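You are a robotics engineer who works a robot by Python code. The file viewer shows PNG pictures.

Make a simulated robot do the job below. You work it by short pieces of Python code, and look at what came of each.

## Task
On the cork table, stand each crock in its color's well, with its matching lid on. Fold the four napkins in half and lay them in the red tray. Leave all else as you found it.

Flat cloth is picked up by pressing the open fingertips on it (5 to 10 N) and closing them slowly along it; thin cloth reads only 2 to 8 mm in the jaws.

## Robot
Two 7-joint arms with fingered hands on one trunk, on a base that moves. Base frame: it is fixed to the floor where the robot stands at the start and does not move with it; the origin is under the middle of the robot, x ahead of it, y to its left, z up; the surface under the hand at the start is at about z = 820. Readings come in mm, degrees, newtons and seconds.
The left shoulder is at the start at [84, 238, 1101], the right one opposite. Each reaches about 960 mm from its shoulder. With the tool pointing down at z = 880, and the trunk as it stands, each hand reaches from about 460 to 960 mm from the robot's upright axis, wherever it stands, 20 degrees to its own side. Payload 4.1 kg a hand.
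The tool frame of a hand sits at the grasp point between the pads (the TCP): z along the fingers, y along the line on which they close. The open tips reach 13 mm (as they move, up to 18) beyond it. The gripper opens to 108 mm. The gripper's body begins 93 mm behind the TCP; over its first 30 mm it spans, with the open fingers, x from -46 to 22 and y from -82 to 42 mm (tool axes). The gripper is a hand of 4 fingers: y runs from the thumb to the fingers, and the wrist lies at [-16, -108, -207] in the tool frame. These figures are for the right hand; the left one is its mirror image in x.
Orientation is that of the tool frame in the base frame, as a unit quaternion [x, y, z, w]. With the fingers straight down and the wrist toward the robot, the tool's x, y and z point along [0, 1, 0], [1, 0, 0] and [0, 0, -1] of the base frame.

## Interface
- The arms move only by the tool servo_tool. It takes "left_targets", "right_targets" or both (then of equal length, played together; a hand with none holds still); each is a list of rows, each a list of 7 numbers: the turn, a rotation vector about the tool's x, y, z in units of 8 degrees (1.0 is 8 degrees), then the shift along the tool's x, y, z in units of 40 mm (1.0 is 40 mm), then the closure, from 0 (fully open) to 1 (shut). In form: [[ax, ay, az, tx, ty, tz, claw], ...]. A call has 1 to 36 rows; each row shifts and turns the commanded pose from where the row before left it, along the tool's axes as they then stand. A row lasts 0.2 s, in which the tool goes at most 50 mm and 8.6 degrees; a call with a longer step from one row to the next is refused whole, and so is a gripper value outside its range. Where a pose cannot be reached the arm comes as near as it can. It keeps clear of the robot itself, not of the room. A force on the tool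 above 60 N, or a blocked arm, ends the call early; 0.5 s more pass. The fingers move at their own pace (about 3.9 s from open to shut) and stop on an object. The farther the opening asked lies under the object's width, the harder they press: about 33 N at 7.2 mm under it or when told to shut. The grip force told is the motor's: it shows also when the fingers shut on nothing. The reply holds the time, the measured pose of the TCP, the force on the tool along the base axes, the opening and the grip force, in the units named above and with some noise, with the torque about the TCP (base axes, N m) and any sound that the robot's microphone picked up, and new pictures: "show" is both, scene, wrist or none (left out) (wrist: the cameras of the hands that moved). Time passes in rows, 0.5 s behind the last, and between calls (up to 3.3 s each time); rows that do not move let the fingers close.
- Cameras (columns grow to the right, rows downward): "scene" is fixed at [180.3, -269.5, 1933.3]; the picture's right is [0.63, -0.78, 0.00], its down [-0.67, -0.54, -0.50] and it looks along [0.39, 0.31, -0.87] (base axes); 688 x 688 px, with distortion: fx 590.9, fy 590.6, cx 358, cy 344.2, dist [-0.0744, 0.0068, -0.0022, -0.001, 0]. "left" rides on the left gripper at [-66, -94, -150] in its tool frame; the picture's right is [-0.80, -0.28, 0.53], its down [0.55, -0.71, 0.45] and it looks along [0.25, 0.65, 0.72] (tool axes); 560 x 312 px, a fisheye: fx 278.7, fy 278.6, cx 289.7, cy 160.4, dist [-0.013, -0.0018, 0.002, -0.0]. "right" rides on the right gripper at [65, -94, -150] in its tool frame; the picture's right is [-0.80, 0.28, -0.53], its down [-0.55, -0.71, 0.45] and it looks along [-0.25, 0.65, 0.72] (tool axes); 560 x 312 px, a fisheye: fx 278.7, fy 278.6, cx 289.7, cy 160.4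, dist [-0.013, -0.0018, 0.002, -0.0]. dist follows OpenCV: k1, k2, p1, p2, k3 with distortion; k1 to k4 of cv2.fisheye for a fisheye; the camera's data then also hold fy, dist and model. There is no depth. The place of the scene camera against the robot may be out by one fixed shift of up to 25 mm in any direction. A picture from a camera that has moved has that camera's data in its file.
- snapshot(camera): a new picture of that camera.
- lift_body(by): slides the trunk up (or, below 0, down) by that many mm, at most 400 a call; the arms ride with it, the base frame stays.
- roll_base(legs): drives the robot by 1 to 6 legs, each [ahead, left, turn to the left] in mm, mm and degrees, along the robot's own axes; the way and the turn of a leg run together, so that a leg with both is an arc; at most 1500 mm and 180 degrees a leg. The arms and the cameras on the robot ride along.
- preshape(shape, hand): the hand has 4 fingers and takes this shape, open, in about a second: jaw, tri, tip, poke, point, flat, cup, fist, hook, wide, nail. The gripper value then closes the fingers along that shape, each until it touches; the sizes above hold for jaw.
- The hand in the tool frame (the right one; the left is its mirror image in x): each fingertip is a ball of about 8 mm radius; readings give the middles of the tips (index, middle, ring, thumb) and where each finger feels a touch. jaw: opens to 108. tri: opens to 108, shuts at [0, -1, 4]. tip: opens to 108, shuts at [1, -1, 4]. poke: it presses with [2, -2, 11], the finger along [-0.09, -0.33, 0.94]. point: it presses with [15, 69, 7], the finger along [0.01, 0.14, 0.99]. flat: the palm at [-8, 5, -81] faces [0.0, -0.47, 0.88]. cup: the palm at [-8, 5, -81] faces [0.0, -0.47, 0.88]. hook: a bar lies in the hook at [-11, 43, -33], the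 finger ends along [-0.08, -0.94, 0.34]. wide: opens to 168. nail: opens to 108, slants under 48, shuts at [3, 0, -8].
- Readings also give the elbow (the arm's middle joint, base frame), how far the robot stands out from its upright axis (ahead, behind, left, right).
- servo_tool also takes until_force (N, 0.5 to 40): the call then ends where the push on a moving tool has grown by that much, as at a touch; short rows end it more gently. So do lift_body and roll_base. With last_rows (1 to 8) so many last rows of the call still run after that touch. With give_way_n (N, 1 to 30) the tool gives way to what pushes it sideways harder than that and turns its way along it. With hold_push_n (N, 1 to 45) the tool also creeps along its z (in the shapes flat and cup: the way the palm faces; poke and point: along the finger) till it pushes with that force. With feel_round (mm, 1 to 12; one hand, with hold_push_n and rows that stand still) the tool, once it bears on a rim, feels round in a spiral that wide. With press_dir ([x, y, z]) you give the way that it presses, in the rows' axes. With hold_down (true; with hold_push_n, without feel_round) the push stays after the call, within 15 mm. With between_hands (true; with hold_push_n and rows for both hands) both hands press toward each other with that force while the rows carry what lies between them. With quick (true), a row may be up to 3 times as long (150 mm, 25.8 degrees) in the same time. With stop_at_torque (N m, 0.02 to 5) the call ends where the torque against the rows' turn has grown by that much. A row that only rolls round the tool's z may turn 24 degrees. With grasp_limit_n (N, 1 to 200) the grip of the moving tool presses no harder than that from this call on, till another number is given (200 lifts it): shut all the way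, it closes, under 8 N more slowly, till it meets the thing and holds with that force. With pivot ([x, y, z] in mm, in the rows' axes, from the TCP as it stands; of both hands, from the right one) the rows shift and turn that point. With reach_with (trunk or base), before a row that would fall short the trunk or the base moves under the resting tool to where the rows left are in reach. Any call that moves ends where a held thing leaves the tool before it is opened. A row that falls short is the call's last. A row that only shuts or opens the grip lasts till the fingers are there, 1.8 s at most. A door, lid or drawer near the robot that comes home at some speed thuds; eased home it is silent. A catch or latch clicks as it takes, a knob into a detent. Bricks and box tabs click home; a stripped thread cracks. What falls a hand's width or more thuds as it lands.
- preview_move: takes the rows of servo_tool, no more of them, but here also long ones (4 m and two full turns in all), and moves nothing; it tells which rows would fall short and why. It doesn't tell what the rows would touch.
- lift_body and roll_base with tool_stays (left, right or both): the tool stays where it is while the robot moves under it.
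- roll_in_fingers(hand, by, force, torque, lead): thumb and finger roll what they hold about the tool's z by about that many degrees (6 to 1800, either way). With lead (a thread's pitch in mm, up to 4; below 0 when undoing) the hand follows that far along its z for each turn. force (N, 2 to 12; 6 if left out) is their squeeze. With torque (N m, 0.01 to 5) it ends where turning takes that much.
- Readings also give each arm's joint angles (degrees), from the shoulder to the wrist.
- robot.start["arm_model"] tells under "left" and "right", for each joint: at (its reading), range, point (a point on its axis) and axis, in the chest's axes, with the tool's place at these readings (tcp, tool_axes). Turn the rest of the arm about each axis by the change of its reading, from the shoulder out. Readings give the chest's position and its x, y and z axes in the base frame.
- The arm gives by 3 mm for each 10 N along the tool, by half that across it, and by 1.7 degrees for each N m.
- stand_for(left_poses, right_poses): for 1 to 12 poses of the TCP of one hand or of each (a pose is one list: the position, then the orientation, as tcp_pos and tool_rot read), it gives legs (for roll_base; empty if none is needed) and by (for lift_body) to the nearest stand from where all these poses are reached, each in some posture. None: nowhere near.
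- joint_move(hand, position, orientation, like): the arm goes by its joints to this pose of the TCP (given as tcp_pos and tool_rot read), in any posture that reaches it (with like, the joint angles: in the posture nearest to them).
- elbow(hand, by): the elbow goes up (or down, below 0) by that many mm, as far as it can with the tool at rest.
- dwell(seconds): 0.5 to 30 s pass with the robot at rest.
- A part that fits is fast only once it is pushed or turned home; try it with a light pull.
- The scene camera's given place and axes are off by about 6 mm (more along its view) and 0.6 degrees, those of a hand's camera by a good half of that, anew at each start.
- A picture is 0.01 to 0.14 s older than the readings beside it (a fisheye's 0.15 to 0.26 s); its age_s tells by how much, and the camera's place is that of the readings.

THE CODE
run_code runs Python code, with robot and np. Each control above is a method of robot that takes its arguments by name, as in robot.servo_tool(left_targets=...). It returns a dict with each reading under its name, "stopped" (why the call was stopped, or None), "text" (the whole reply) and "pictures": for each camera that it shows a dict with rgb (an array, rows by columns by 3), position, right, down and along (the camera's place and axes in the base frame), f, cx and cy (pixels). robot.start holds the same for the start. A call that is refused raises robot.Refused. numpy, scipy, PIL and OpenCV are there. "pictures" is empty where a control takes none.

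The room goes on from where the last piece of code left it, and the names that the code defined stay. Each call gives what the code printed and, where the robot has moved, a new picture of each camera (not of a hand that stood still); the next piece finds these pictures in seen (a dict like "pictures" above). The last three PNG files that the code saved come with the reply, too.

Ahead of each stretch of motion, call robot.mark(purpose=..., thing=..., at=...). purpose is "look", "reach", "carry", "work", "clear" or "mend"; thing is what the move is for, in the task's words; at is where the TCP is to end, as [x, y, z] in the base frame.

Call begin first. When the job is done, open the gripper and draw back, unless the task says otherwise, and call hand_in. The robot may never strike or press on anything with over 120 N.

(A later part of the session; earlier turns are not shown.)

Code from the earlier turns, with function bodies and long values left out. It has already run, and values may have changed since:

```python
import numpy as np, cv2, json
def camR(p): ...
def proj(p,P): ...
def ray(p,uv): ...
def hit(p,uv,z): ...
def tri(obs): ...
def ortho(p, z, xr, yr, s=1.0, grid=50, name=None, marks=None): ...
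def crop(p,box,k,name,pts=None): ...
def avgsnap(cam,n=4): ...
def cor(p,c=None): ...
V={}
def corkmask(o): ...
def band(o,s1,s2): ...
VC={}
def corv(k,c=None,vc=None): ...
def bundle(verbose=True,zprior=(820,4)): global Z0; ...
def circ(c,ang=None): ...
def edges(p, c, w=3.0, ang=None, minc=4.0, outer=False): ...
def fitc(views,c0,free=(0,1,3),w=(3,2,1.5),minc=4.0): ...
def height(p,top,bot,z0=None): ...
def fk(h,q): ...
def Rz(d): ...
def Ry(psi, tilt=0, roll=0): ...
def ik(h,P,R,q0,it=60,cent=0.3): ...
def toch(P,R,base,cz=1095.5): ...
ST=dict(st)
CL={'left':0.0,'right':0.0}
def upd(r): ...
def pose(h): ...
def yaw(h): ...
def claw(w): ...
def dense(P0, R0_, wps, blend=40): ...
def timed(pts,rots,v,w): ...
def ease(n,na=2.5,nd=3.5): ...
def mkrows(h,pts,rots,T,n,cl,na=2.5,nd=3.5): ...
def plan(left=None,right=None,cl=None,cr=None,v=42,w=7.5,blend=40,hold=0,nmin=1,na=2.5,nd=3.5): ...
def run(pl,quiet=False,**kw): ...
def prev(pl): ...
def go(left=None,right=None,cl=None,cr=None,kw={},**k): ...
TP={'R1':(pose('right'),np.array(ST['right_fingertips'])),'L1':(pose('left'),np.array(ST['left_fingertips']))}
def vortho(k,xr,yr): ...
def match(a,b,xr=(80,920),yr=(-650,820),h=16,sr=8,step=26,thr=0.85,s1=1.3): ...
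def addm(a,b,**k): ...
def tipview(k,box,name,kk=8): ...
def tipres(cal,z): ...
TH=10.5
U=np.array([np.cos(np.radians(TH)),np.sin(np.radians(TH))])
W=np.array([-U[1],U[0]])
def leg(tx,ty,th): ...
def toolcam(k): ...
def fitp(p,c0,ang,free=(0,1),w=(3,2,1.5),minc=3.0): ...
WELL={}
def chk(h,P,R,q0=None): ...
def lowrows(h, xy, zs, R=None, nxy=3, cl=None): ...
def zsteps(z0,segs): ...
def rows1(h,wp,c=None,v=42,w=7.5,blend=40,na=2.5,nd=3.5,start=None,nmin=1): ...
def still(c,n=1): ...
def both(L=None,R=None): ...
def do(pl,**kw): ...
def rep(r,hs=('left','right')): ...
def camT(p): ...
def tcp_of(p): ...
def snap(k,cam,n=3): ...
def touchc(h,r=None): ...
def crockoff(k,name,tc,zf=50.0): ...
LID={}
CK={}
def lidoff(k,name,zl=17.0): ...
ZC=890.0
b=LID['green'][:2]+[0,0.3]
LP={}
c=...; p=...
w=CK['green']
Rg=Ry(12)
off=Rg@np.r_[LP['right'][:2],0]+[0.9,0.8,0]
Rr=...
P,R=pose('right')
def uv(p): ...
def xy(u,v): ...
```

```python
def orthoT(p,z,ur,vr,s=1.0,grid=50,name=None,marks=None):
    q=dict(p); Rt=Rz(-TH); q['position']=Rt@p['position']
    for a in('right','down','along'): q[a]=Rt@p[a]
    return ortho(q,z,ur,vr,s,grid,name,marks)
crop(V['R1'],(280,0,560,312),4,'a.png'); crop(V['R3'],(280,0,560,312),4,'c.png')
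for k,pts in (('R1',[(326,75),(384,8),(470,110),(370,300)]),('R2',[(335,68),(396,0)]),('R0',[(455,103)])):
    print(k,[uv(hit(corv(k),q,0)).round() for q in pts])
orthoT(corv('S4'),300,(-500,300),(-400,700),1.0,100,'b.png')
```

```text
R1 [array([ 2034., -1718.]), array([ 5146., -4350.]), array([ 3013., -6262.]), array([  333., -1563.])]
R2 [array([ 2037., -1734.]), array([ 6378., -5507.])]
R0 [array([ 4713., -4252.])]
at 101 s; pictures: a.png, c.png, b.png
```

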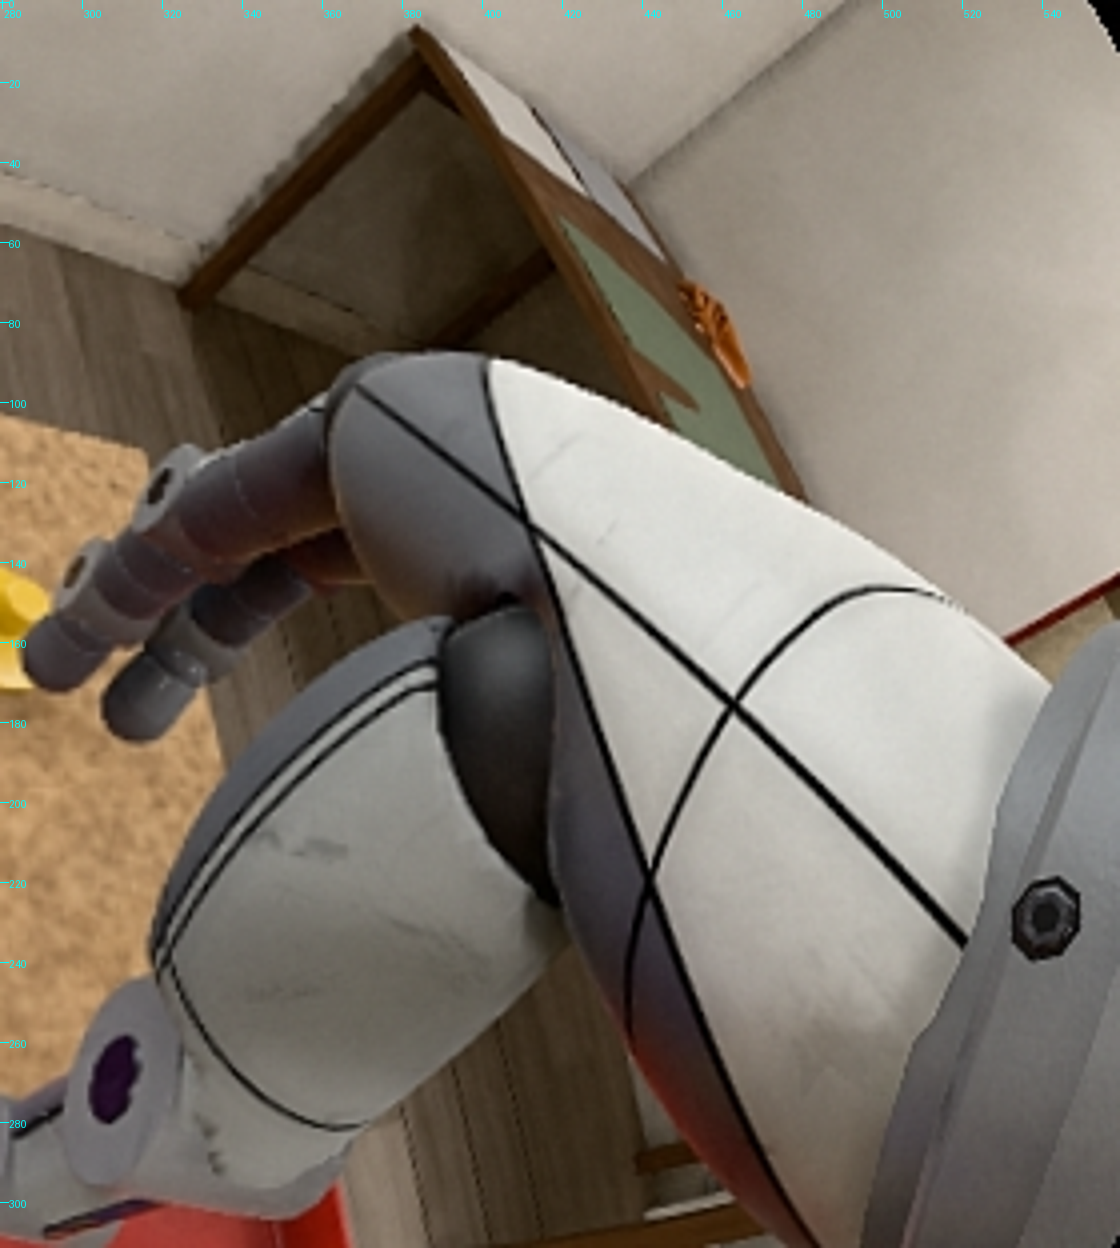

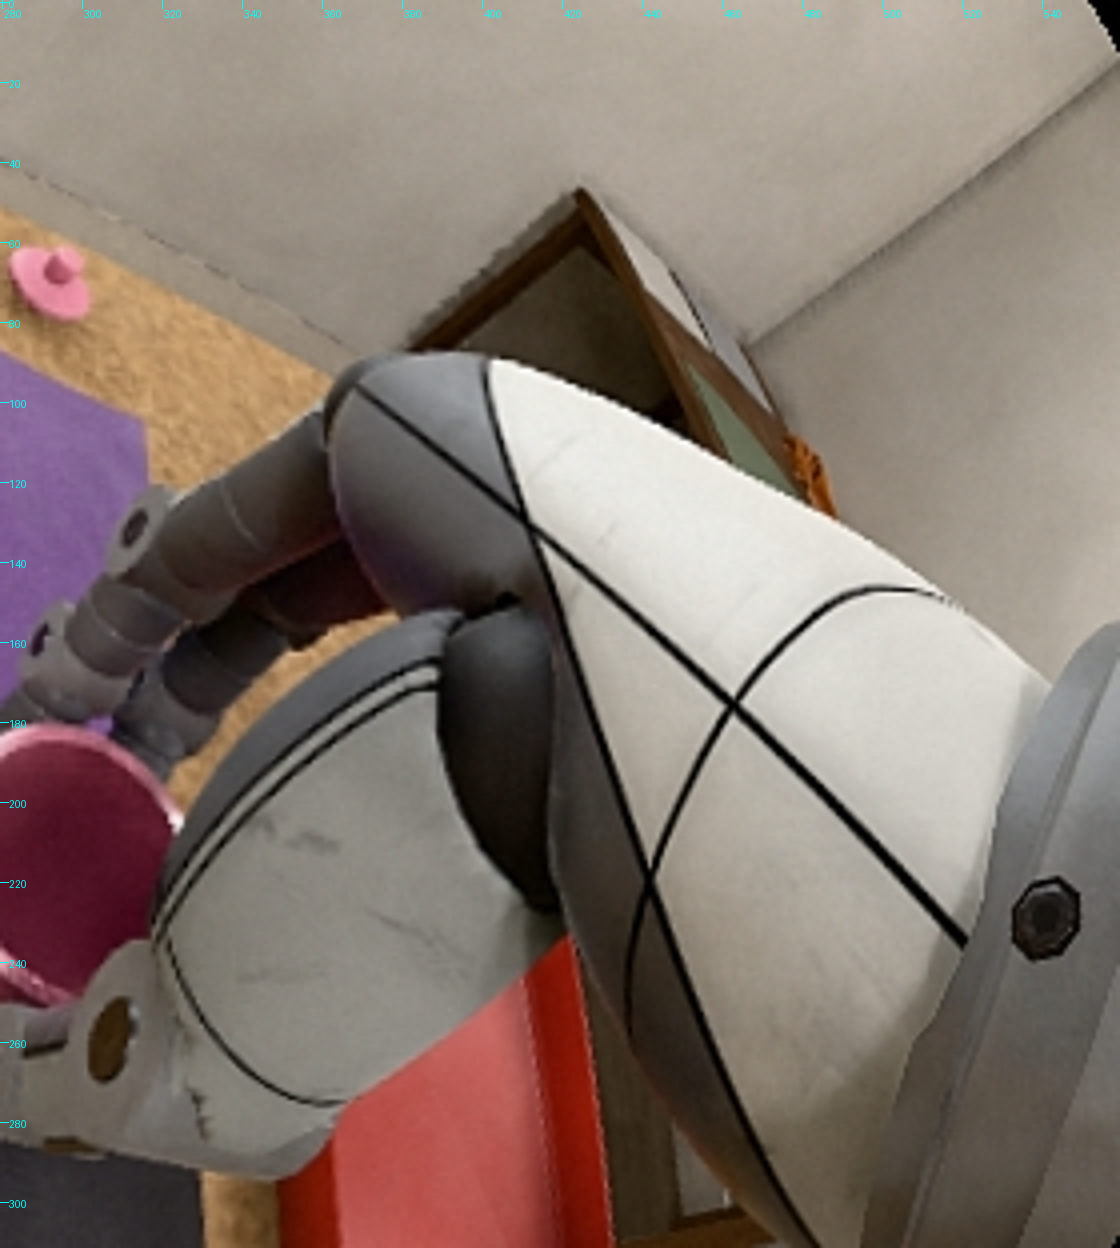

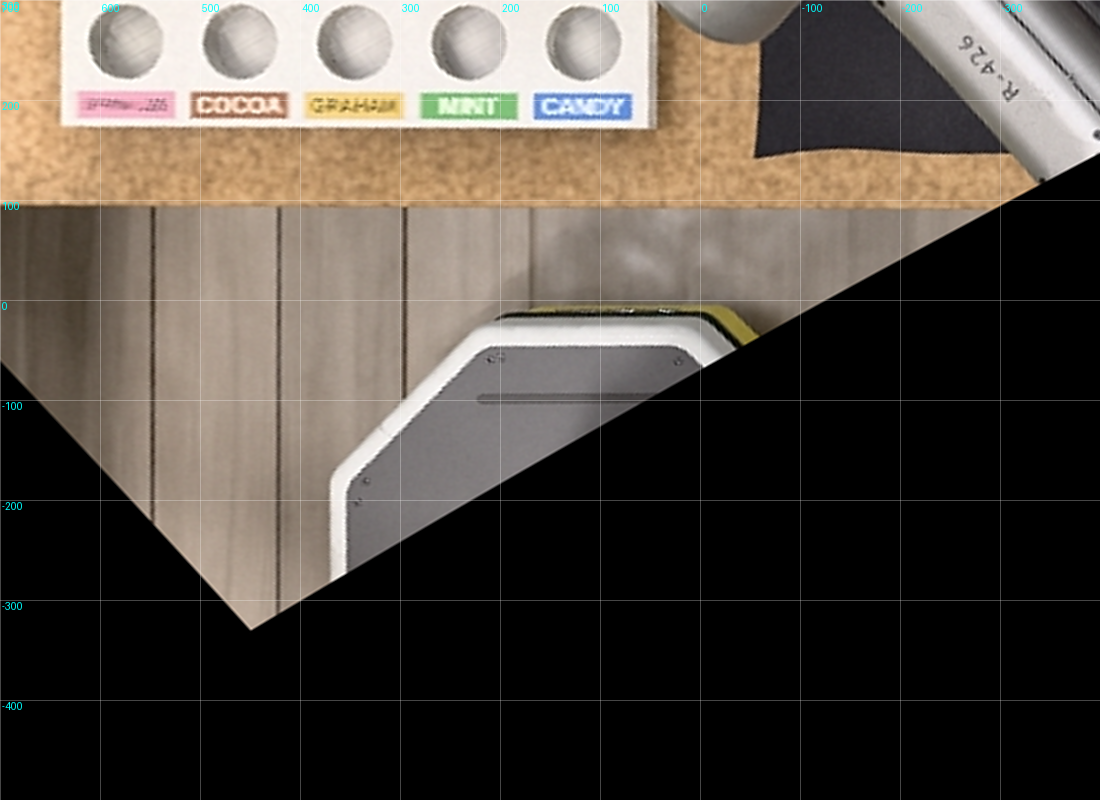

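```python
def X3(u,v,z): return np.r_[xy(u,v),z]
robot.mark(purpose='clear',thing='green lid',at=list(map(float,X3(330,-230,960))))
run(both(R=still(claw(30))),quiet=True); print(ST['right_width'])
P,R=pose('right')
Rr=rows1('right',[([P[0],P[1],962],Ry(12)),(X3(330,-230,960),Ry(10))],c=claw(33),blend=35)
CK['blue']=np.array([215.2,14.2,890,20.9])
P,R=pose('left'); w=CK['blue']; Rg=Ry(-5); off=Rg@np.r_[0.6,-0.6,0]+[0.9,-0.3,0]
Ll=still(CL['left'],1)+rows1('left',[([P[0]-6,P[1],962],Ry(9.8)),([w[0]-off[0]+20,w[1]-off[1]+20,962],None),([w[0]-off[0],w[1]-off[1],932],Rg)],blend=45,nd=4,v=40)
robot.mark(purpose='carry',thing='blue lid onto the blue crock',at=[float(w[0]),float(w[1]),910])
print(len(Ll),len(Rr)); r=do(both(Ll,Rr))
snap('L20','left',4); snap('S20','scene'); lidoff('L20','blue',LP['left'][2])
(P,R),_=TP['L20']; print('by assumed',(P+R@np.r_[0.6,-0.6,27]).round(2),touchc('left'))
```

```text
30.2
18 12
t 107.5 stopped: None
  left [215.   13.1 932.1] yaw -4.8 z [-0.001  0.001 -1.   ] F [-0.1, 0.8, 1.7] w 9.1 g 14.0 
     q [64.3, 12.1, -75.3, 113.1, 27.5, -98.6, 87.7] elb [70.0, 371.0, 1068.0] 
     tips [[-10.2, 7.7, 3.9], [10.6, 10.4, 4.5], [27.0, -3.9, -71.4], [-0.2, -14.1, 1.9]] touch [[-5.6, 4.0, 4.1], [6.3, 5.7, 4.2], None, [1.2, -7.8, 3.3]] mean None
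  right [ 366.7 -166.9  959.4] yaw 10.3 z [ 0.007  0.005 -1.   ] F [-0.3, -0.7, -0.7] w 32.3 g 0.0 
     q [63.7, 82.2, -70.4, 102.7, -114.7, 49.2, -132.4] elb [52.0, -445.0, 1265.0] 
     tips [[9.3, 24.2, 4.3], [-8.9, 24.1, 3.3], [-26.9, -8.2, -59.8], [-1.7, -24.0, 2.6]] touch None mean None
TCP [215.   13.2 932.1] rim cam (array([214.39,  14.28, 890.  ,  21.1 ]), 34, 0.18) rim known [215.2  14.2] 
lid (array([ 0.53, -3.23, 17.55, 24.8 ]), 58, 0.2) [211.74  14.02 904.52] knob (array([ 0.79, -1.45, -1.25,  7.6 ]), 30, 0.3) 
move [2.65 0.26] by known [3.46 0.18]
by assumed [214.37  13.87 905.06] [ 1.05 -0.03  7.77]
at 108 s; pictures: scene, right, left, a.png
```

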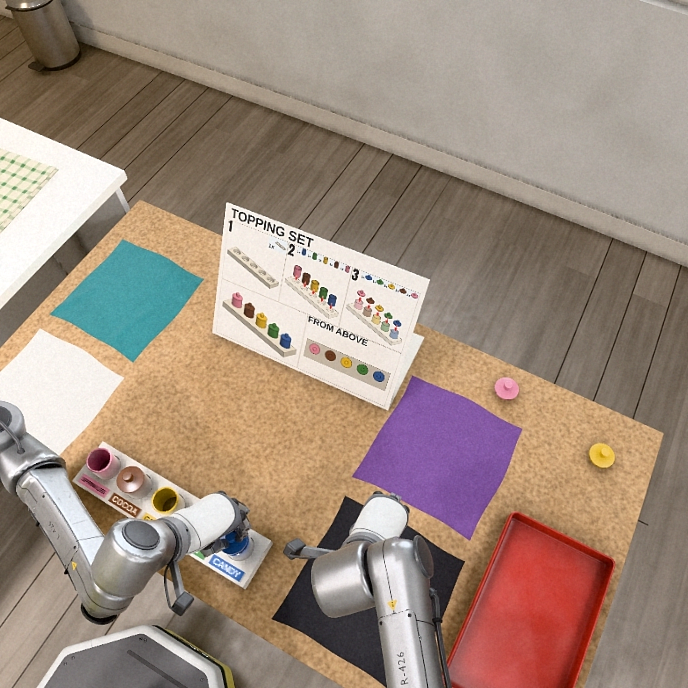

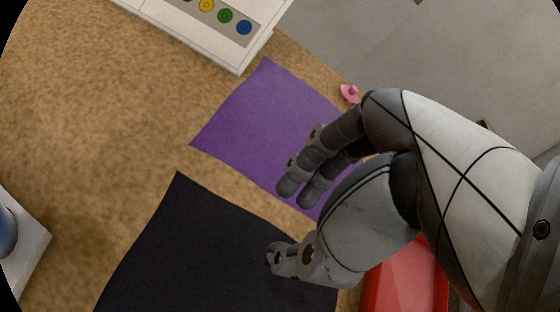

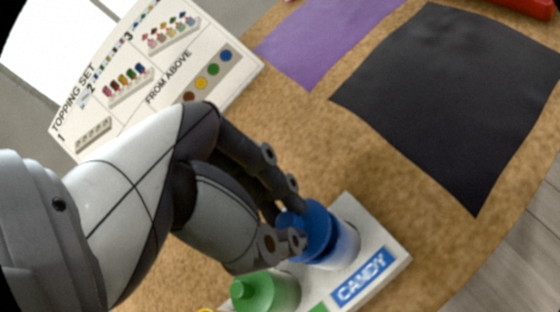

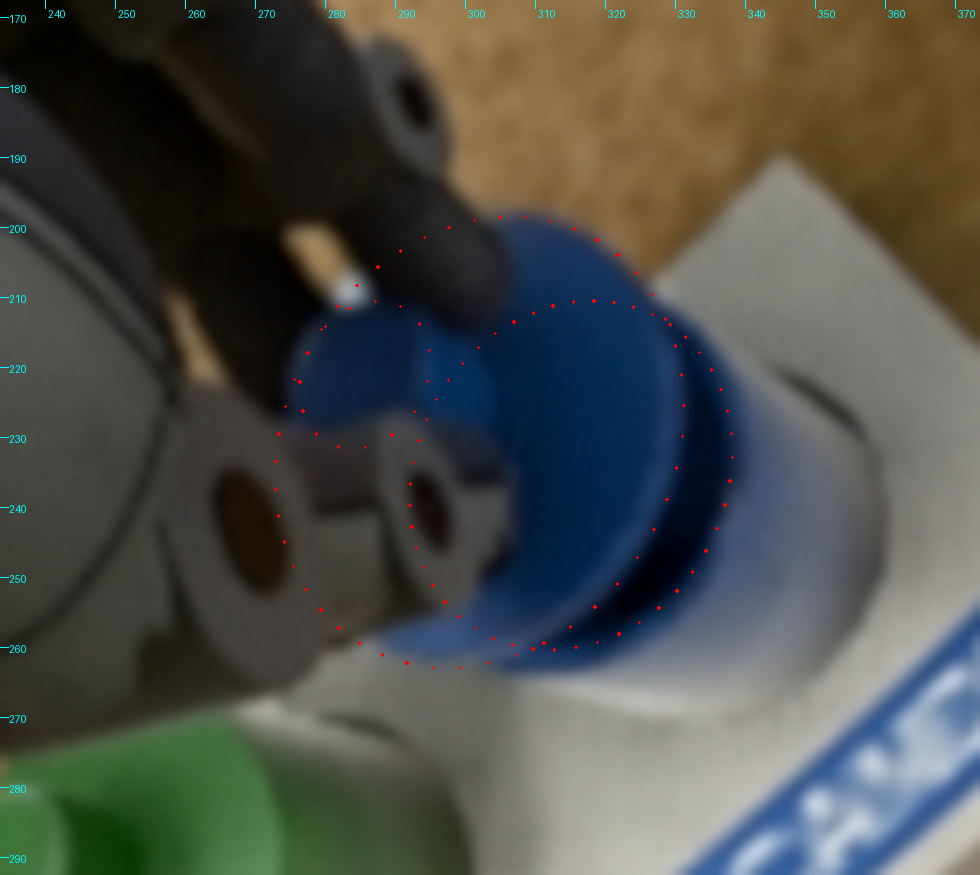

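```python
P,R=pose('left')
r=run(lowrows('left',P[:2]+[0.5,-0.2],zsteps(P[2],[(922,3.5),(905,1.6)]),R=Ry(yaw('left'))),until_force=6)
snap('L21','left',3); crop(V['L21'],(200,165,400,312),6,'b.png')
B1=(*xy(-85,-270),TH-14)
for h,n,psi in (('left','pink',TH-22),('right','yellow',TH-6)):
    for z in (848,930):
        Pc,Rc=toch(np.r_[LID[n][:2],z],Ry(psi),B1,1225); q,e,mg,pts=ik(h,Pc,Rc,ST[h+'_joint angles']); print(h,Pc.round(),q.round(),round(e,1),round(mg),[uv(Rz(B1[2])@pts[i]+[B1[0],B1[1],0]).round() for i in (3,5)])
S=corv('S4')
print('card',[np.r_[uv(hit(S,q,z)).round(),z] for q,z in (((389,409),820),((423,336),820),((429.5,279),1090),((226,201.5),1090),((212,332.7),820))])
```

```text
t 110.9 stopped: stopped in row 14 (left hand): the force on the tool changed by as much as was asked; the commanded pose now lies on the row's line, as far along as the tool got
  left [215.6  13.1 910.3] yaw -4.8 z [ 0.  0. -1.] F [-1.0, 0.5, 2.5] w 9.9 g 14.3 
     q [62.5, 12.0, -77.1, 111.5, 25.3, -96.5, 87.6] elb [64.0, 372.0, 1056.0] 
     tips [[-8.9, 7.6, 4.6], [9.5, 8.5, 2.2], [27.0, -3.9, -71.4], [-0.3, -14.8, 3.3]] touch [[-4.9, 4.7, 3.4], [5.7, 6.4, 4.1], None, [1.1, -9.9, 3.7]] mean None
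left [ 815.  141. -377.] [ 63.  33. -71.  69.  44. -51.  53.] 0.0 56 [array([413., -28.]), array([ 645., -275.])]
left [ 815.  141. -295.] [ 68.  37. -68.  76.  49. -59.  52.] 0.0 56 [array([424., -13.]), array([ 645., -275.])]
right [ 821.  -85. -377.] [  79.   27.  -93.   42.  -99.   37. -146.] 0.0 26 [array([ 294., -662.]), array([ 582., -556.])]
right [ 821.  -85. -295.] [  85.   32.  -91.   49.  -98.   43. -145.] 0.0 27 [array([ 291., -682.]), array([ 582., -556.])]
card [array([ 588., -136.,  820.]), array([ 778., -124.,  820.]), array([ 730., -130., 1090.]), array([ 714.,  288., 1090.]), array([568., 286., 820.])]
at 111 s; pictures: scene, left, b.png
```

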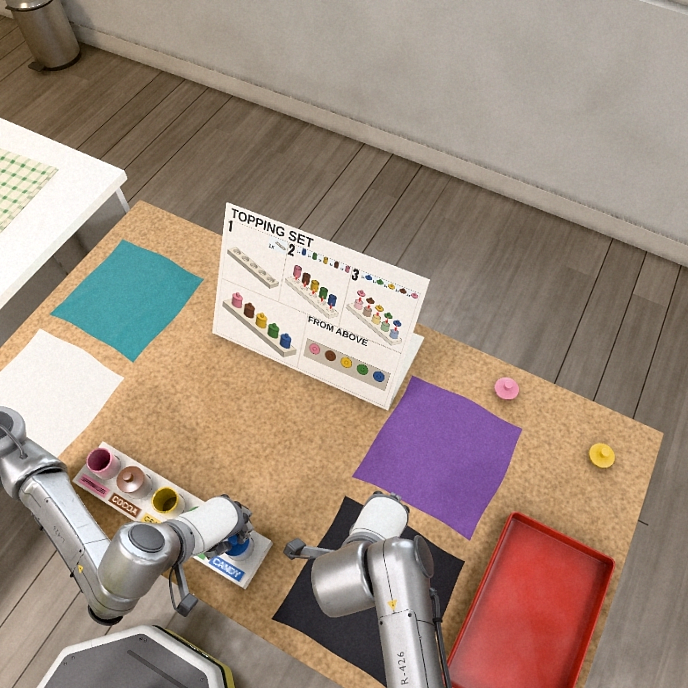

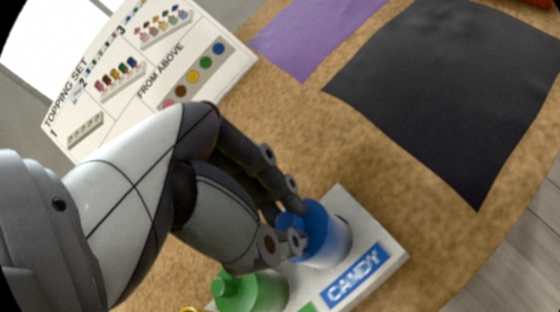

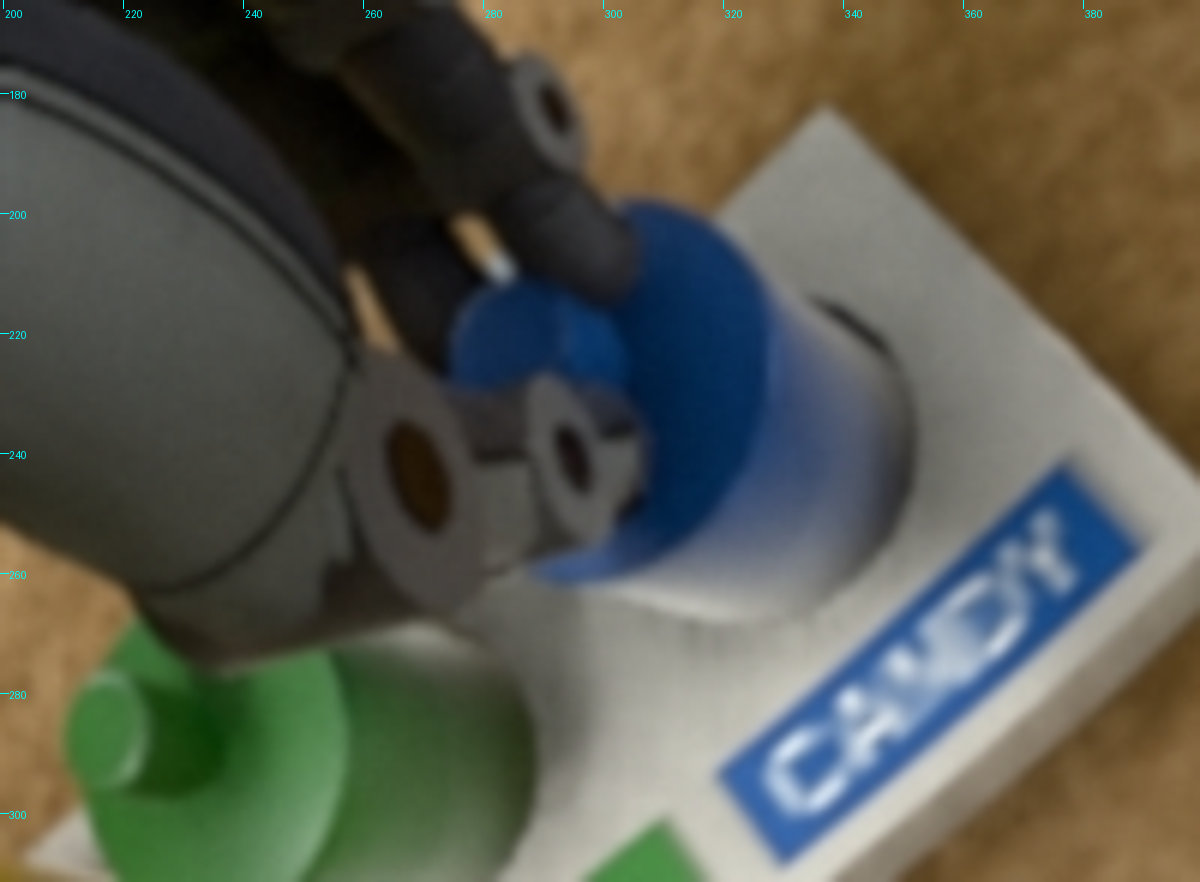

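```python
robot.mark(purpose='clear',thing='blue lid',at=[216,13,965])
run(both(L=still(claw(30))),quiet=True); print(ST['left_width'])
P,R=pose('left')
r=do(both(L=rows1('left',[([P[0],P[1],965],Ry(-4.8))],c=claw(33),v=30)))
robot.mark(purpose='reach',thing='pink lid (left hand) and yellow lid (right hand)',at=[787,-190,848])
B1=(*xy(-72,-285),TH-14)
r=upd(robot.roll_base(legs=[leg(*B1)])); rep(r); print(ST['robot x, y, heading'],B1)
snap('S22','scene'); snap('R22','right'); snap('L22','left')
addm('S4','R22'); addm('S4','L22',h=14,thr=0.75,s1=1.6)
crop(V['S22'],(70,430,270,590),6,'a.png')
```

```text
32.5
t 113.8 stopped: None
  left [215.9  13.1 965.3] yaw -4.8 z [ 0.  0. -1.] F [0.3, 0.7, -0.9] w 35.0 g 0.1 
     q [69.1, 13.4, -74.2, 115.2, 32.6, -99.7, 89.9] elb [84.0, 372.0, 1101.0] 
     tips [[-9.2, 24.0, 3.9], [10.2, 24.3, 4.6], [26.3, -6.8, -60.0], [1.5, -24.6, 2.9]] touch None mean None
t 117.1 stopped: None
  left [ 485.  -483.3  964.4] yaw -18.8 z [ 0.002 -0.003 -1.   ] F [-0.8, 1.4, 1.5] w 35.0 g 0.1 
     q [68.8, 13.5, -74.3, 115.4, 32.2, -99.6, 90.0] elb [444.0, -102.0, 1099.0] 
     tips [[-9.2, 24.0, 3.9], [10.2, 24.3, 4.6], [26.3, -6.8, -60.0], [1.5, -24.6, 2.9]] touch None mean None
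  right [ 588.5 -694.6  958.8] yaw -3.7 z [ 0.006  0.005 -1.   ] F [0.7, 0.1, -1.0] w 32.3 g 0.1 
     q [63.6, 82.1, -70.4, 102.7, -114.8, 49.1, -132.4] elb [216.0, -888.0, 1265.0] 
     tips [[9.3, 24.2, 4.3], [-8.9, 24.1, 3.3], [-26.9, -8.2, -59.8], [-1.7, -24.0, 2.6]] touch None mean None
[-17.9, -301.7, -3.0] (np.float64(-18.857228579342703), np.float64(-293.3486064911617), -3.5)
S4 R22 46 mean [ 0.17 -2.44] sd [0.32 0.23]
S4 L22 none
at 117 s; pictures: scene, right, left, a.png
```

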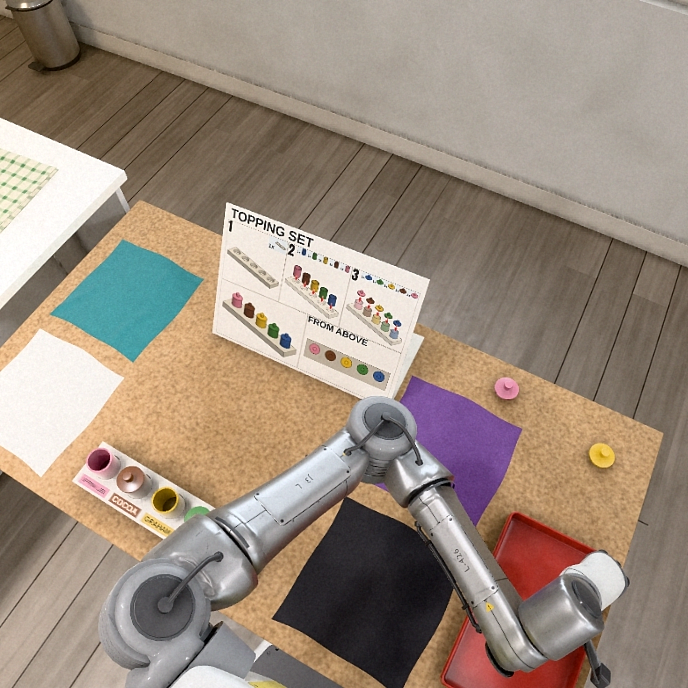

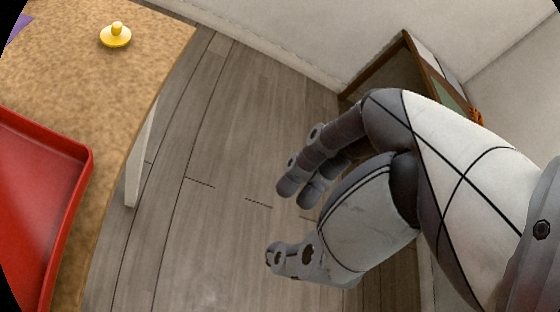

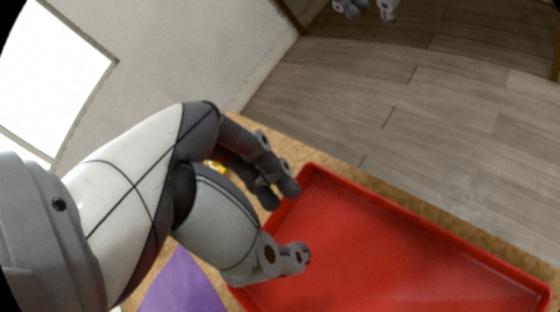

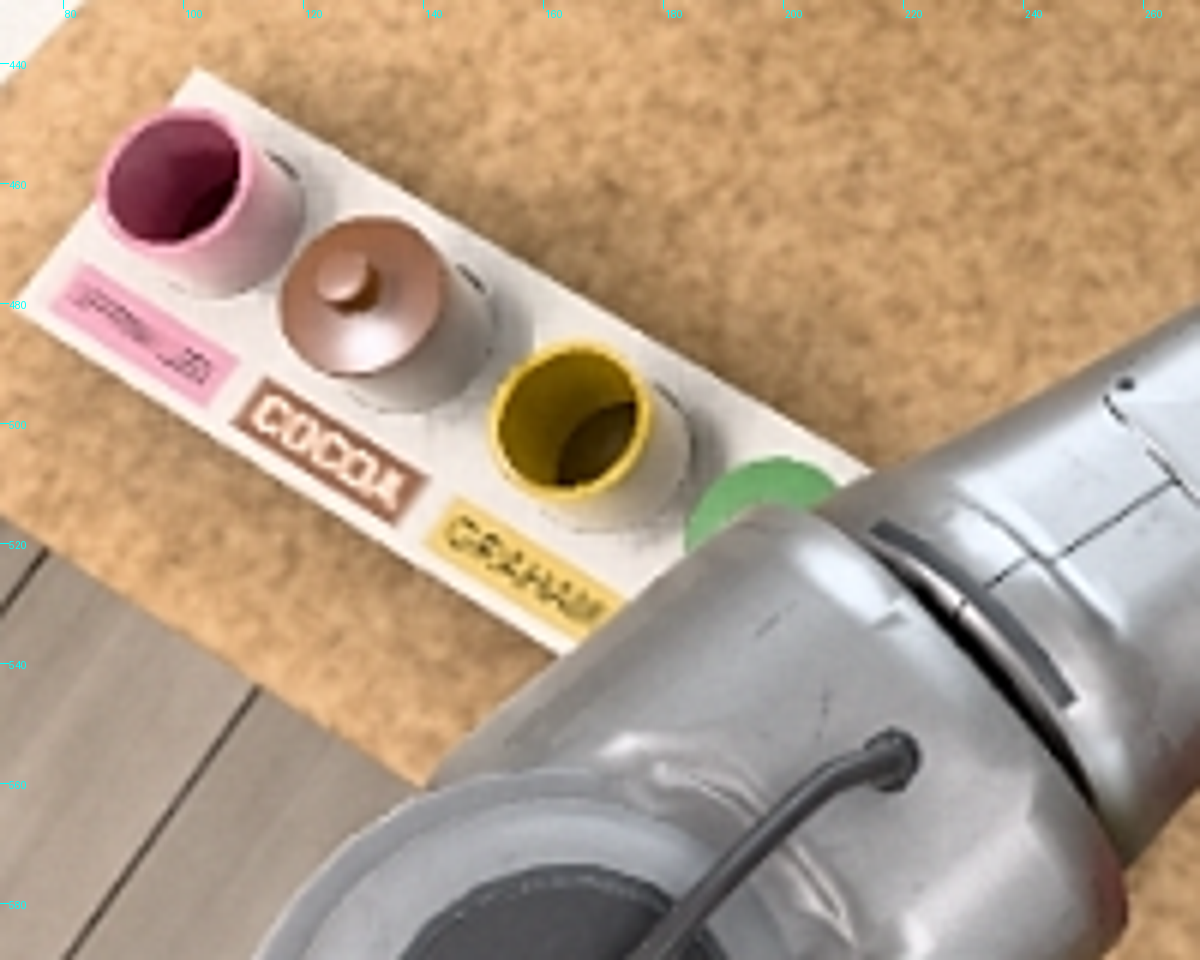

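```python
bundle(False); print(VC['R22'].round(2))
LID['yellow']=fitc(['S4','R22'],LID['yellow'],free=(0,1,2,3))[0]; print(LID['yellow'])
a=LID['pink'][:2]+[0,-1.5]; b=LID['yellow'][:2]+[0,-1.5]
Ll=rows1('left',[([a[0]-12,a[1]-12,935],None),([a[0],a[1],882],Ry(-15))],c=claw(33),blend=50,nd=4)
Rr=still(CL['right'],2)+rows1('right',[([b[0]-10,b[1]-14,935],None),([b[0],b[1],882],Ry(-2))],c=claw(33),blend=50,nd=4,nmin=len(Ll)-2)
r=do(both(Ll,Rr))
snap('R23','right'); snap('L23','left')
addm('S4','R23'); addm('S4','L23',h=14,thr=0.75,s1=1.6)
cl_=fitp(cor(V['L23']),np.r_[a,830.3,24.9],None,w=(4,2,1.5)); cr_=fitp(cor(V['R23']),np.r_[b,830.3,24.9],None,w=(4,2,1.5)); print(cl_,cr_)
for k,c in (('L23',cl_),('R23',cr_)):
    q=proj(cor(V[k]),c[0][:3]).astype(int); crop(V[k],(q[0]-50,q[1]-50,q[0]+50,q[1]+50),7,k+'.png',proj(cor(V[k]),circ(c[0])))
```

```text
[-0.53  0.94  0.99 -0.02  0.    0.05]
[ 781.37 -416.27  829.83   25.07]
t 121.3 stopped: None
  left [ 786.6 -191.6  882.1] yaw -15.2 z [ 0.001 -0.004 -1.   ] F [-0.5, 1.4, -0.1] w 35.1 g 0.0 
     q [61.1, 39.2, -66.5, 81.5, 44.2, -56.0, 50.5] elb [421.0, 76.0, 1113.0] 
     tips [[-9.2, 24.0, 3.9], [10.2, 24.3, 4.6], [26.3, -6.8, -60.0], [1.5, -24.6, 2.9]] touch None mean None
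  right [ 781.9 -416.5  882.9] yaw -2.3 z [ 0.001  0.004 -1.   ] F [-0.4, -0.6, -1.2] w 32.3 g 0.1 
     q [74.8, 31.2, -72.5, 57.4, -124.5, 54.6, -130.2] elb [425.0, -644.0, 1173.0] 
     tips [[9.3, 24.2, 4.3], [-8.9, 24.1, 3.3], [-26.9, -8.2, -59.8], [-1.7, -24.0, 2.6]] touch None mean None
S4 R23 21 mean [-0.52 -0.19] sd [0.2  0.13]
S4 L23 36 mean [-0.96 -0.33] sd [0.19 0.19]
(array([ 787.15, -191.3 ,  830.3 ,   24.9 ]), 85, 0.21) (array([ 780.62, -416.59,  830.3 ,   24.9 ]), 82, 0.17)
at 121 s; pictures: scene, right, left, L23.png, R23.png
```

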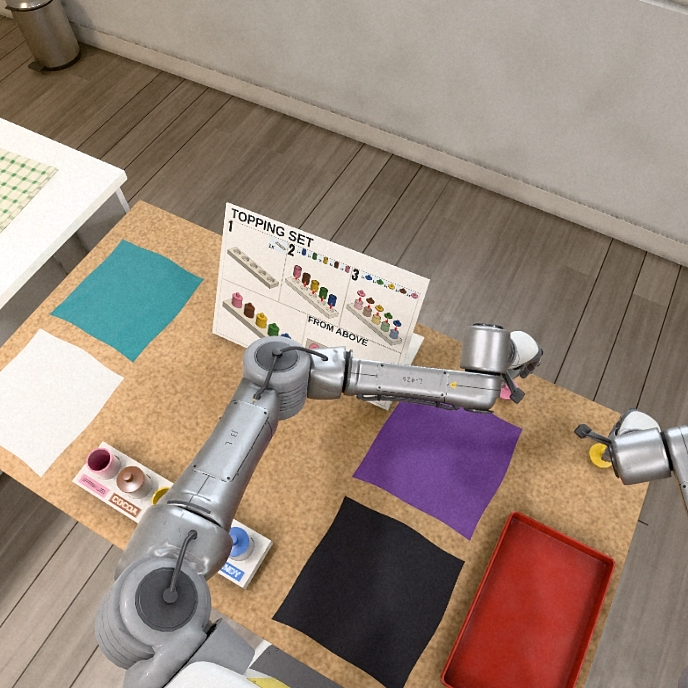

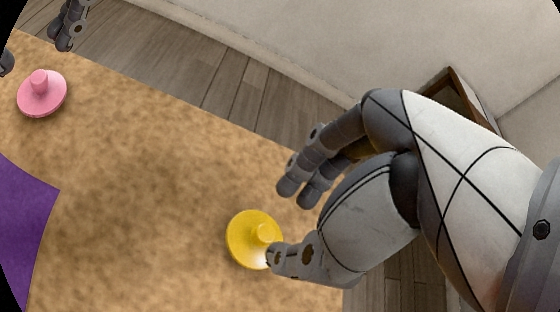

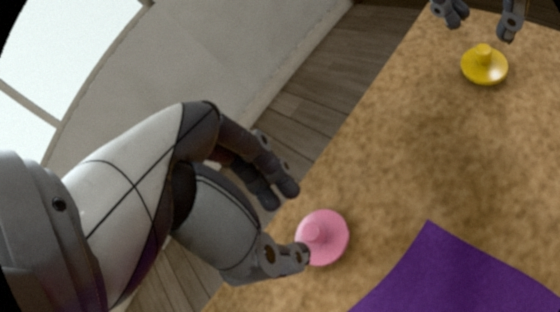

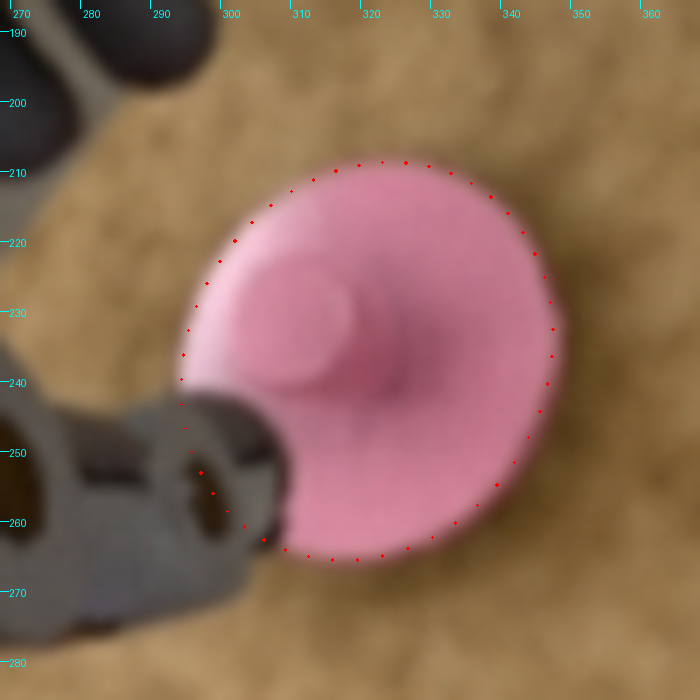

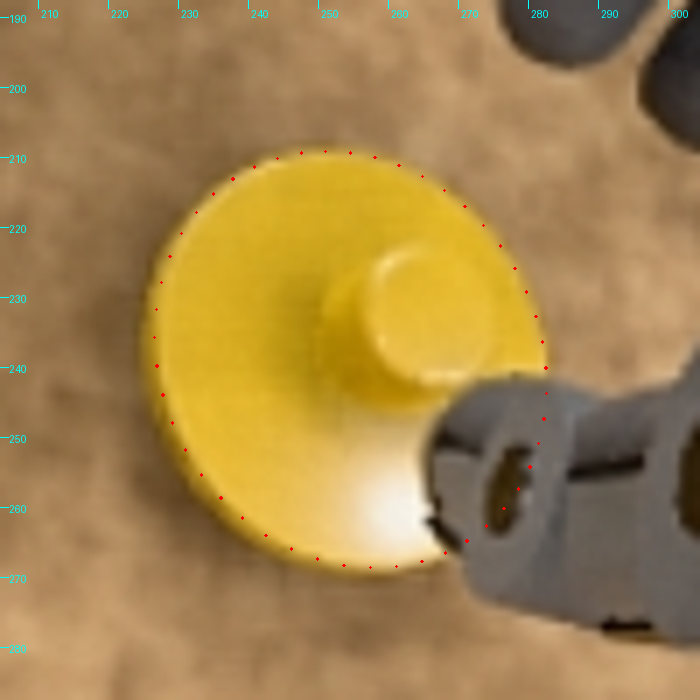

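```python
a=np.array([787.6,-191.3]); b=np.array([780.5,-416.4])
Ll=rows1('left',[([a[0],a[1],847.6],Ry(-15.2))],v=14,nd=3); Rr=rows1('right',[([b[0],b[1],847.3],Ry(-2.3))],v=14,nd=3)
r=do(both(Ll,Rr))
r=run(both(still(1.0),still(1.0)),grasp_limit_n=14)
snap('R24','right'); snap('L24','left')
for h,k in (('right','R24'),('left','L24')):
    p=toolcam(k); zl=TP[k][0][0][2]-830.2; c=fitp(p,[0,0,zl,24.8],np.arange(-90,120,3.) if h=='right' else np.arange(60,270,3.),free=(0,1),w=(3,2,1.2)); kn=fitp(p,[c[0][0],c[0][1],zl-18.6,7.6],None,free=(0,1),w=(2,1),minc=1.5); print(h,c,kn,touchc(h)); LP[h]=c[0]
```

```text
t 122.9 stopped: None
  left [ 788.1 -191.5  848.1] yaw -15.2 z [-0.    -0.003 -1.   ] F [0.7, 0.8, 1.4] w 35.1 g 0.1 
     q [59.5, 37.3, -68.2, 77.9, 42.4, -52.5, 50.8] elb [418.0, 68.0, 1098.0] 
     tips [[-9.2, 24.0, 3.9], [10.2, 24.3, 4.6], [26.3, -6.8, -60.0], [1.5, -24.6, 2.9]] touch None mean None
  right [ 780.3 -417.8  847.1] yaw -2.1 z [-0.007 -0.004 -1.   ] F [0.2, -0.5, -0.7] w 32.3 g 0.0 
     q [72.7, 29.1, -73.6, 54.2, -125.6, 51.9, -130.4] elb [423.0, -635.0, 1155.0] 
     tips [[9.3, 24.2, 4.3], [-8.9, 24.1, 3.3], [-26.9, -8.2, -59.8], [-1.7, -24.0, 2.6]] touch None mean None
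t 125.0 stopped: None
  left [ 788.1 -191.5  848.4] yaw -15.2 z [-0.001 -0.006 -1.   ] F [0.8, 0.8, 1.8] w 10.1 g 10.5 
     q [59.5, 37.3, -68.2, 77.9, 42.4, -52.5, 50.8] elb [418.0, 68.0, 1098.0] 
     tips [[-9.3, 10.7, 3.8], [10.4, 10.2, 4.2], [27.2, -6.6, -65.2], [-0.1, -13.8, 2.9]] touch [[-5.2, 6.7, 4.3], [5.7, 5.3, 4.2], None, [-0.7, -8.2, 3.6]] mean [0.73, 0.82, 1.56]
  right [ 780.4 -417.5  846.9] yaw -2.1 z [-0.006 -0.003 -1.   ] F [0.3, -0.7, -0.4] w 8.4 g 10.4 
     q [72.7, 29.1, -73.6, 54.2, -125.7, 51.9, -130.4] elb [424.0, -634.0, 1155.0] 
     tips [[10.2, 10.3, 4.9], [-10.0, 9.0, 3.1], [-27.2, -6.5, -67.6], [0.1, -13.8, 2.6]] touch [[6.9, 6.2, 5.2], [-5.2, 4.4, 4.1], None, [0.5, -8.4, 2.8]] mean [0.28, -0.54, -0.38]
right (array([ 1.56, -2.07, 16.69, 24.8 ]), 60, 0.18) (array([ 1.63, -0.08, -1.91,  7.6 ]), 56, 0.3) [ 1.67 -0.21  8.27]
left (array([-0.57, -0.9 , 18.23, 24.8 ]), 57, 0.2) (array([-0.86,  0.04, -0.37,  7.6 ]), 47, 0.28) [-0.52 -0.02  8.18]
at 125 s; pictures: scene, right, left
```

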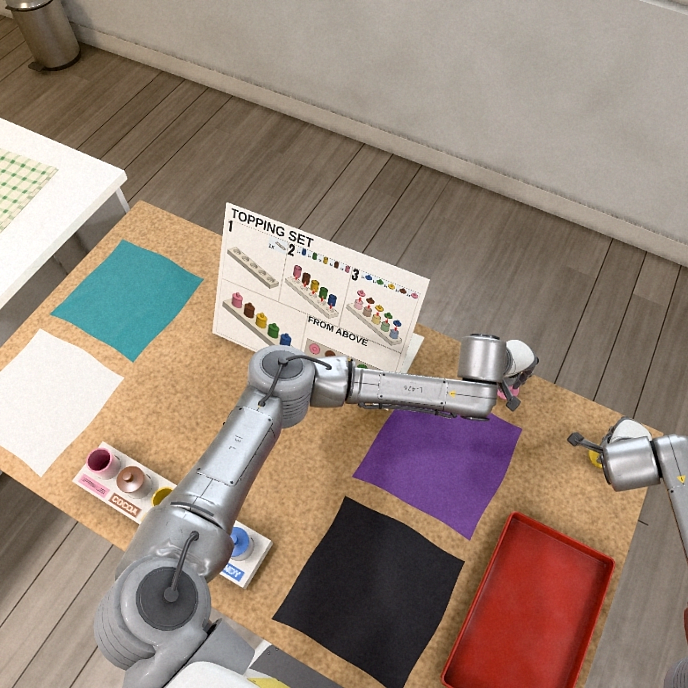

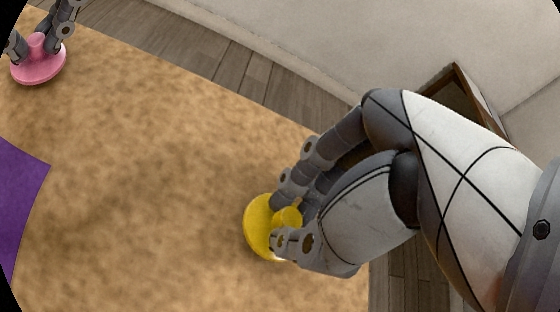

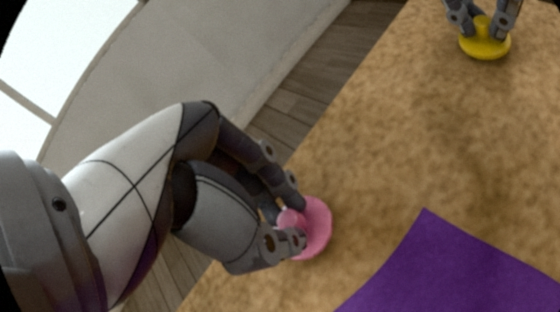

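```python
def rel(a,l,z,base=None):
    b=ST['robot x, y, heading'] if base is None else base
    return np.r_[np.array(b[:2])+Rz(b[2])[:2,:2]@[a,l],z]
hd=ST['robot x, y, heading'][2]
robot.mark(purpose='carry',thing='pink lid and yellow lid to the rack',at=[161,313,965])
P,R=pose('left'); Ll=rows1('left',[([P[0],P[1],900],R),(rel(530,-72,968),Ry(hd-12))],blend=40,v=40)
P,R=pose('right'); Rr=rows1('right',[([P[0],P[1],900],R),(rel(570,-320,968),Ry(hd-5))],blend=40,v=40,nmin=len(Ll))
r=do(both(Ll,Rr))
assert ST['left_width']>5 and ST['right_width']>5
B2=(*xy(-310,350),TH)
r=upd(robot.roll_base(legs=[leg(*B2)])); rep(r); print(ST['robot x, y, heading'],B2)
snap('S25','scene'); snap('R25','right'); snap('L25','left')
addm('S4','R25',h=14,thr=0.8); addm('S4','L25',h=14,thr=0.75,s1=1.6)
```

```text
t 129.2 stopped: None
  left [ 508.2 -401.5  965.4] yaw -14.5 z [-0.003  0.008 -1.   ] F [0.3, -1.1, 0.7] w 8.7 g 14.4 
     q [64.8, 23.5, -71.7, 122.9, 32.3, -101.3, 89.1] elb [441.0, -29.0, 1094.0] 
     tips [[-9.9, 10.3, 3.8], [10.4, 8.6, 3.6], [26.3, -4.3, -71.0], [0.0, -13.1, 3.0]] touch [[-6.0, 7.1, 4.6], [6.3, 6.0, 4.2], None, [-0.9, -9.1, 2.7]] mean None
  right [ 534.2 -649.3  966.5] yaw -8.2 z [ 0.007  0.001 -1.   ] F [0.5, -0.5, -1.4] w 6.7 g 13.8 
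     q [65.4, 83.4, -70.3, 117.4, -123.3, 59.3, -113.6] elb [212.0, -889.0, 1275.0] 
     tips [[10.2, 10.3, 4.9], [-9.6, 8.9, 4.0], [-27.9, -4.2, -70.3], [0.1, -13.8, 2.6]] touch [[6.6, 6.1, 4.5], [-5.1, 4.4, 4.1], None, [1.0, -8.1, 2.4]] mean None
t 133.6 stopped: None
  left [160.3 321.2 965.2] yaw -0.1 z [-0.004  0.007 -1.   ] F [0.3, 1.3, 0.5] w 9.1 g 13.8 
     q [64.8, 23.4, -71.8, 122.8, 32.3, -101.3, 89.2] elb [2.0, 665.0, 1094.0] 
     tips [[-8.8, 11.1, 3.4], [10.4, 8.6, 3.6], [26.3, -4.3, -71.0], [0.0, -13.1, 3.0]] touch [[-6.0, 6.8, 4.4], [5.8, 5.7, 3.9], None, [-1.8, -7.9, 3.7]] mean None
  right [247.2  89.1 966.1] yaw 6.3 z [ 0.007  0.002 -1.   ] F [0.1, -0.3, -1.1] w 7.0 g 14.4 
     q [65.4, 83.3, -70.3, 117.4, -123.4, 59.3, -113.5] elb [-5.0, -223.0, 1275.0] 
     tips [[8.8, 10.0, 5.1], [-9.6, 8.9, 4.0], [-27.9, -4.2, -70.3], [0.1, -13.8, 2.6]] touch [[6.3, 7.2, 5.8], [-5.1, 5.6, 3.7], None, [0.9, -8.2, 1.8]] mean None
[-371.1, 291.9, 11.3] (np.float64(-368.59145526707755), np.float64(287.64620474481836), 10.5)
S4 R25 88 mean [ 0.9  -0.03] sd [0.14 0.1 ]
S4 L25 80 mean [-0.09  0.36] sd [0.25 0.22]
at 134 s; pictures: scene, right, left
```

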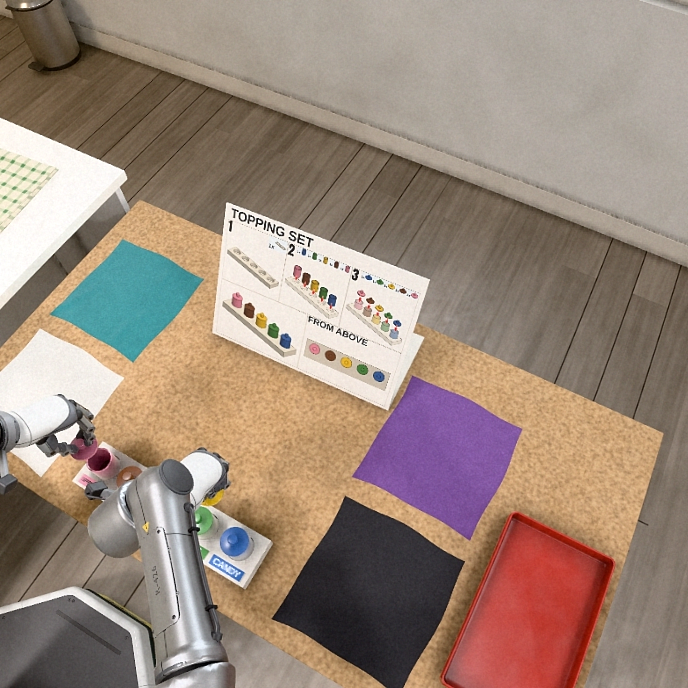

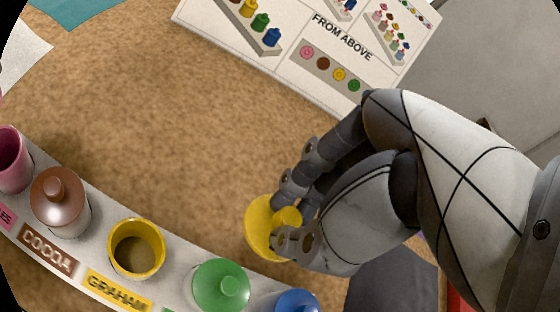

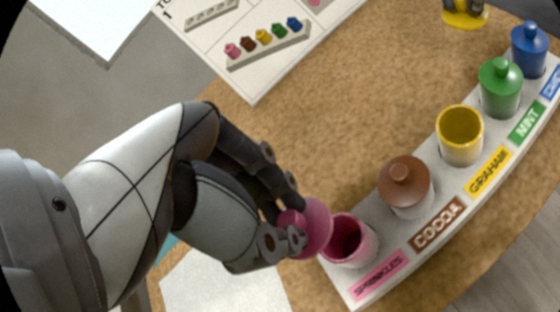

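```python
print('pink by left',fitp(cor(V['L25']),CK['pink'],np.arange(120,340,3.),free=(0,1,3),w=(2,1.2)),CK['pink'])
print('yellow by left',fitp(cor(V['L25']),CK['yellow'],None,free=(0,1,3),w=(2,1.2)),'by right',fitp(cor(V['R25']),CK['yellow'],None,free=(0,1,3),w=(2,1.2)),CK['yellow'])
for h,k in (('right','R25'),('left','L25')):
    p=toolcam(k); zl=LP[h][2]; c=fitp(p,[0,0,zl,24.8],np.arange(-90,120,3.) if h=='right' else np.arange(60,270,3.),free=(0,1),w=(3,2,1.2)); kn=fitp(p,[c[0][0],c[0][1],zl-18.6,7.6],None,free=(0,1),w=(2,1),minc=1.5); print(h,c,kn,touchc(h))
    q=proj(p,[0,0,15]).astype(int); crop(V[k],(q[0]-70,q[1]-60,q[0]+80,q[1]+60),7,k+'.png',np.r_[proj(p,circ(c[0])),proj(p,circ(kn[0]))])
# the yellow lid as the left camera sees it
(P,R),_=TP['R25']; C=P+R@[1.3,-1.5,16.7]; crop(V['L25'],(425,0,505,45),12,'a.png',np.r_[proj(cor(V['L25']),circ(np.r_[C,24.9])),proj(cor(V['L25']),circ(np.r_[C-[0,0,10.2],20.3]))])
```

```text
pink by left (array([161.14, 313.11, 890.  ,  20.46]), 74, 0.11) [160.58 312.76 890.    20.58]
yellow by left (array([187.52, 163.22, 890.  ,  20.62]), 90, 0.12) by right (array([188.79, 161.99, 890.  ,  20.84]), 85, 0.08) [187.93 162.23 890.    20.67]
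right (array([ 0.51, -1.17, 16.69, 24.8 ]), 54, 0.18) (array([ 0.42,  0.38, -1.91,  7.6 ]), 66, 0.31) [1.46 0.25 8.47]
left (array([-0.89, -2.18, 18.23, 24.8 ]), 58, 0.21) (array([-1.37, -0.66, -0.37,  7.6 ]), 52, 0.31) [-0.65  0.38  8.36]
at 134 s; pictures: R25.png, L25.png, a.png
```

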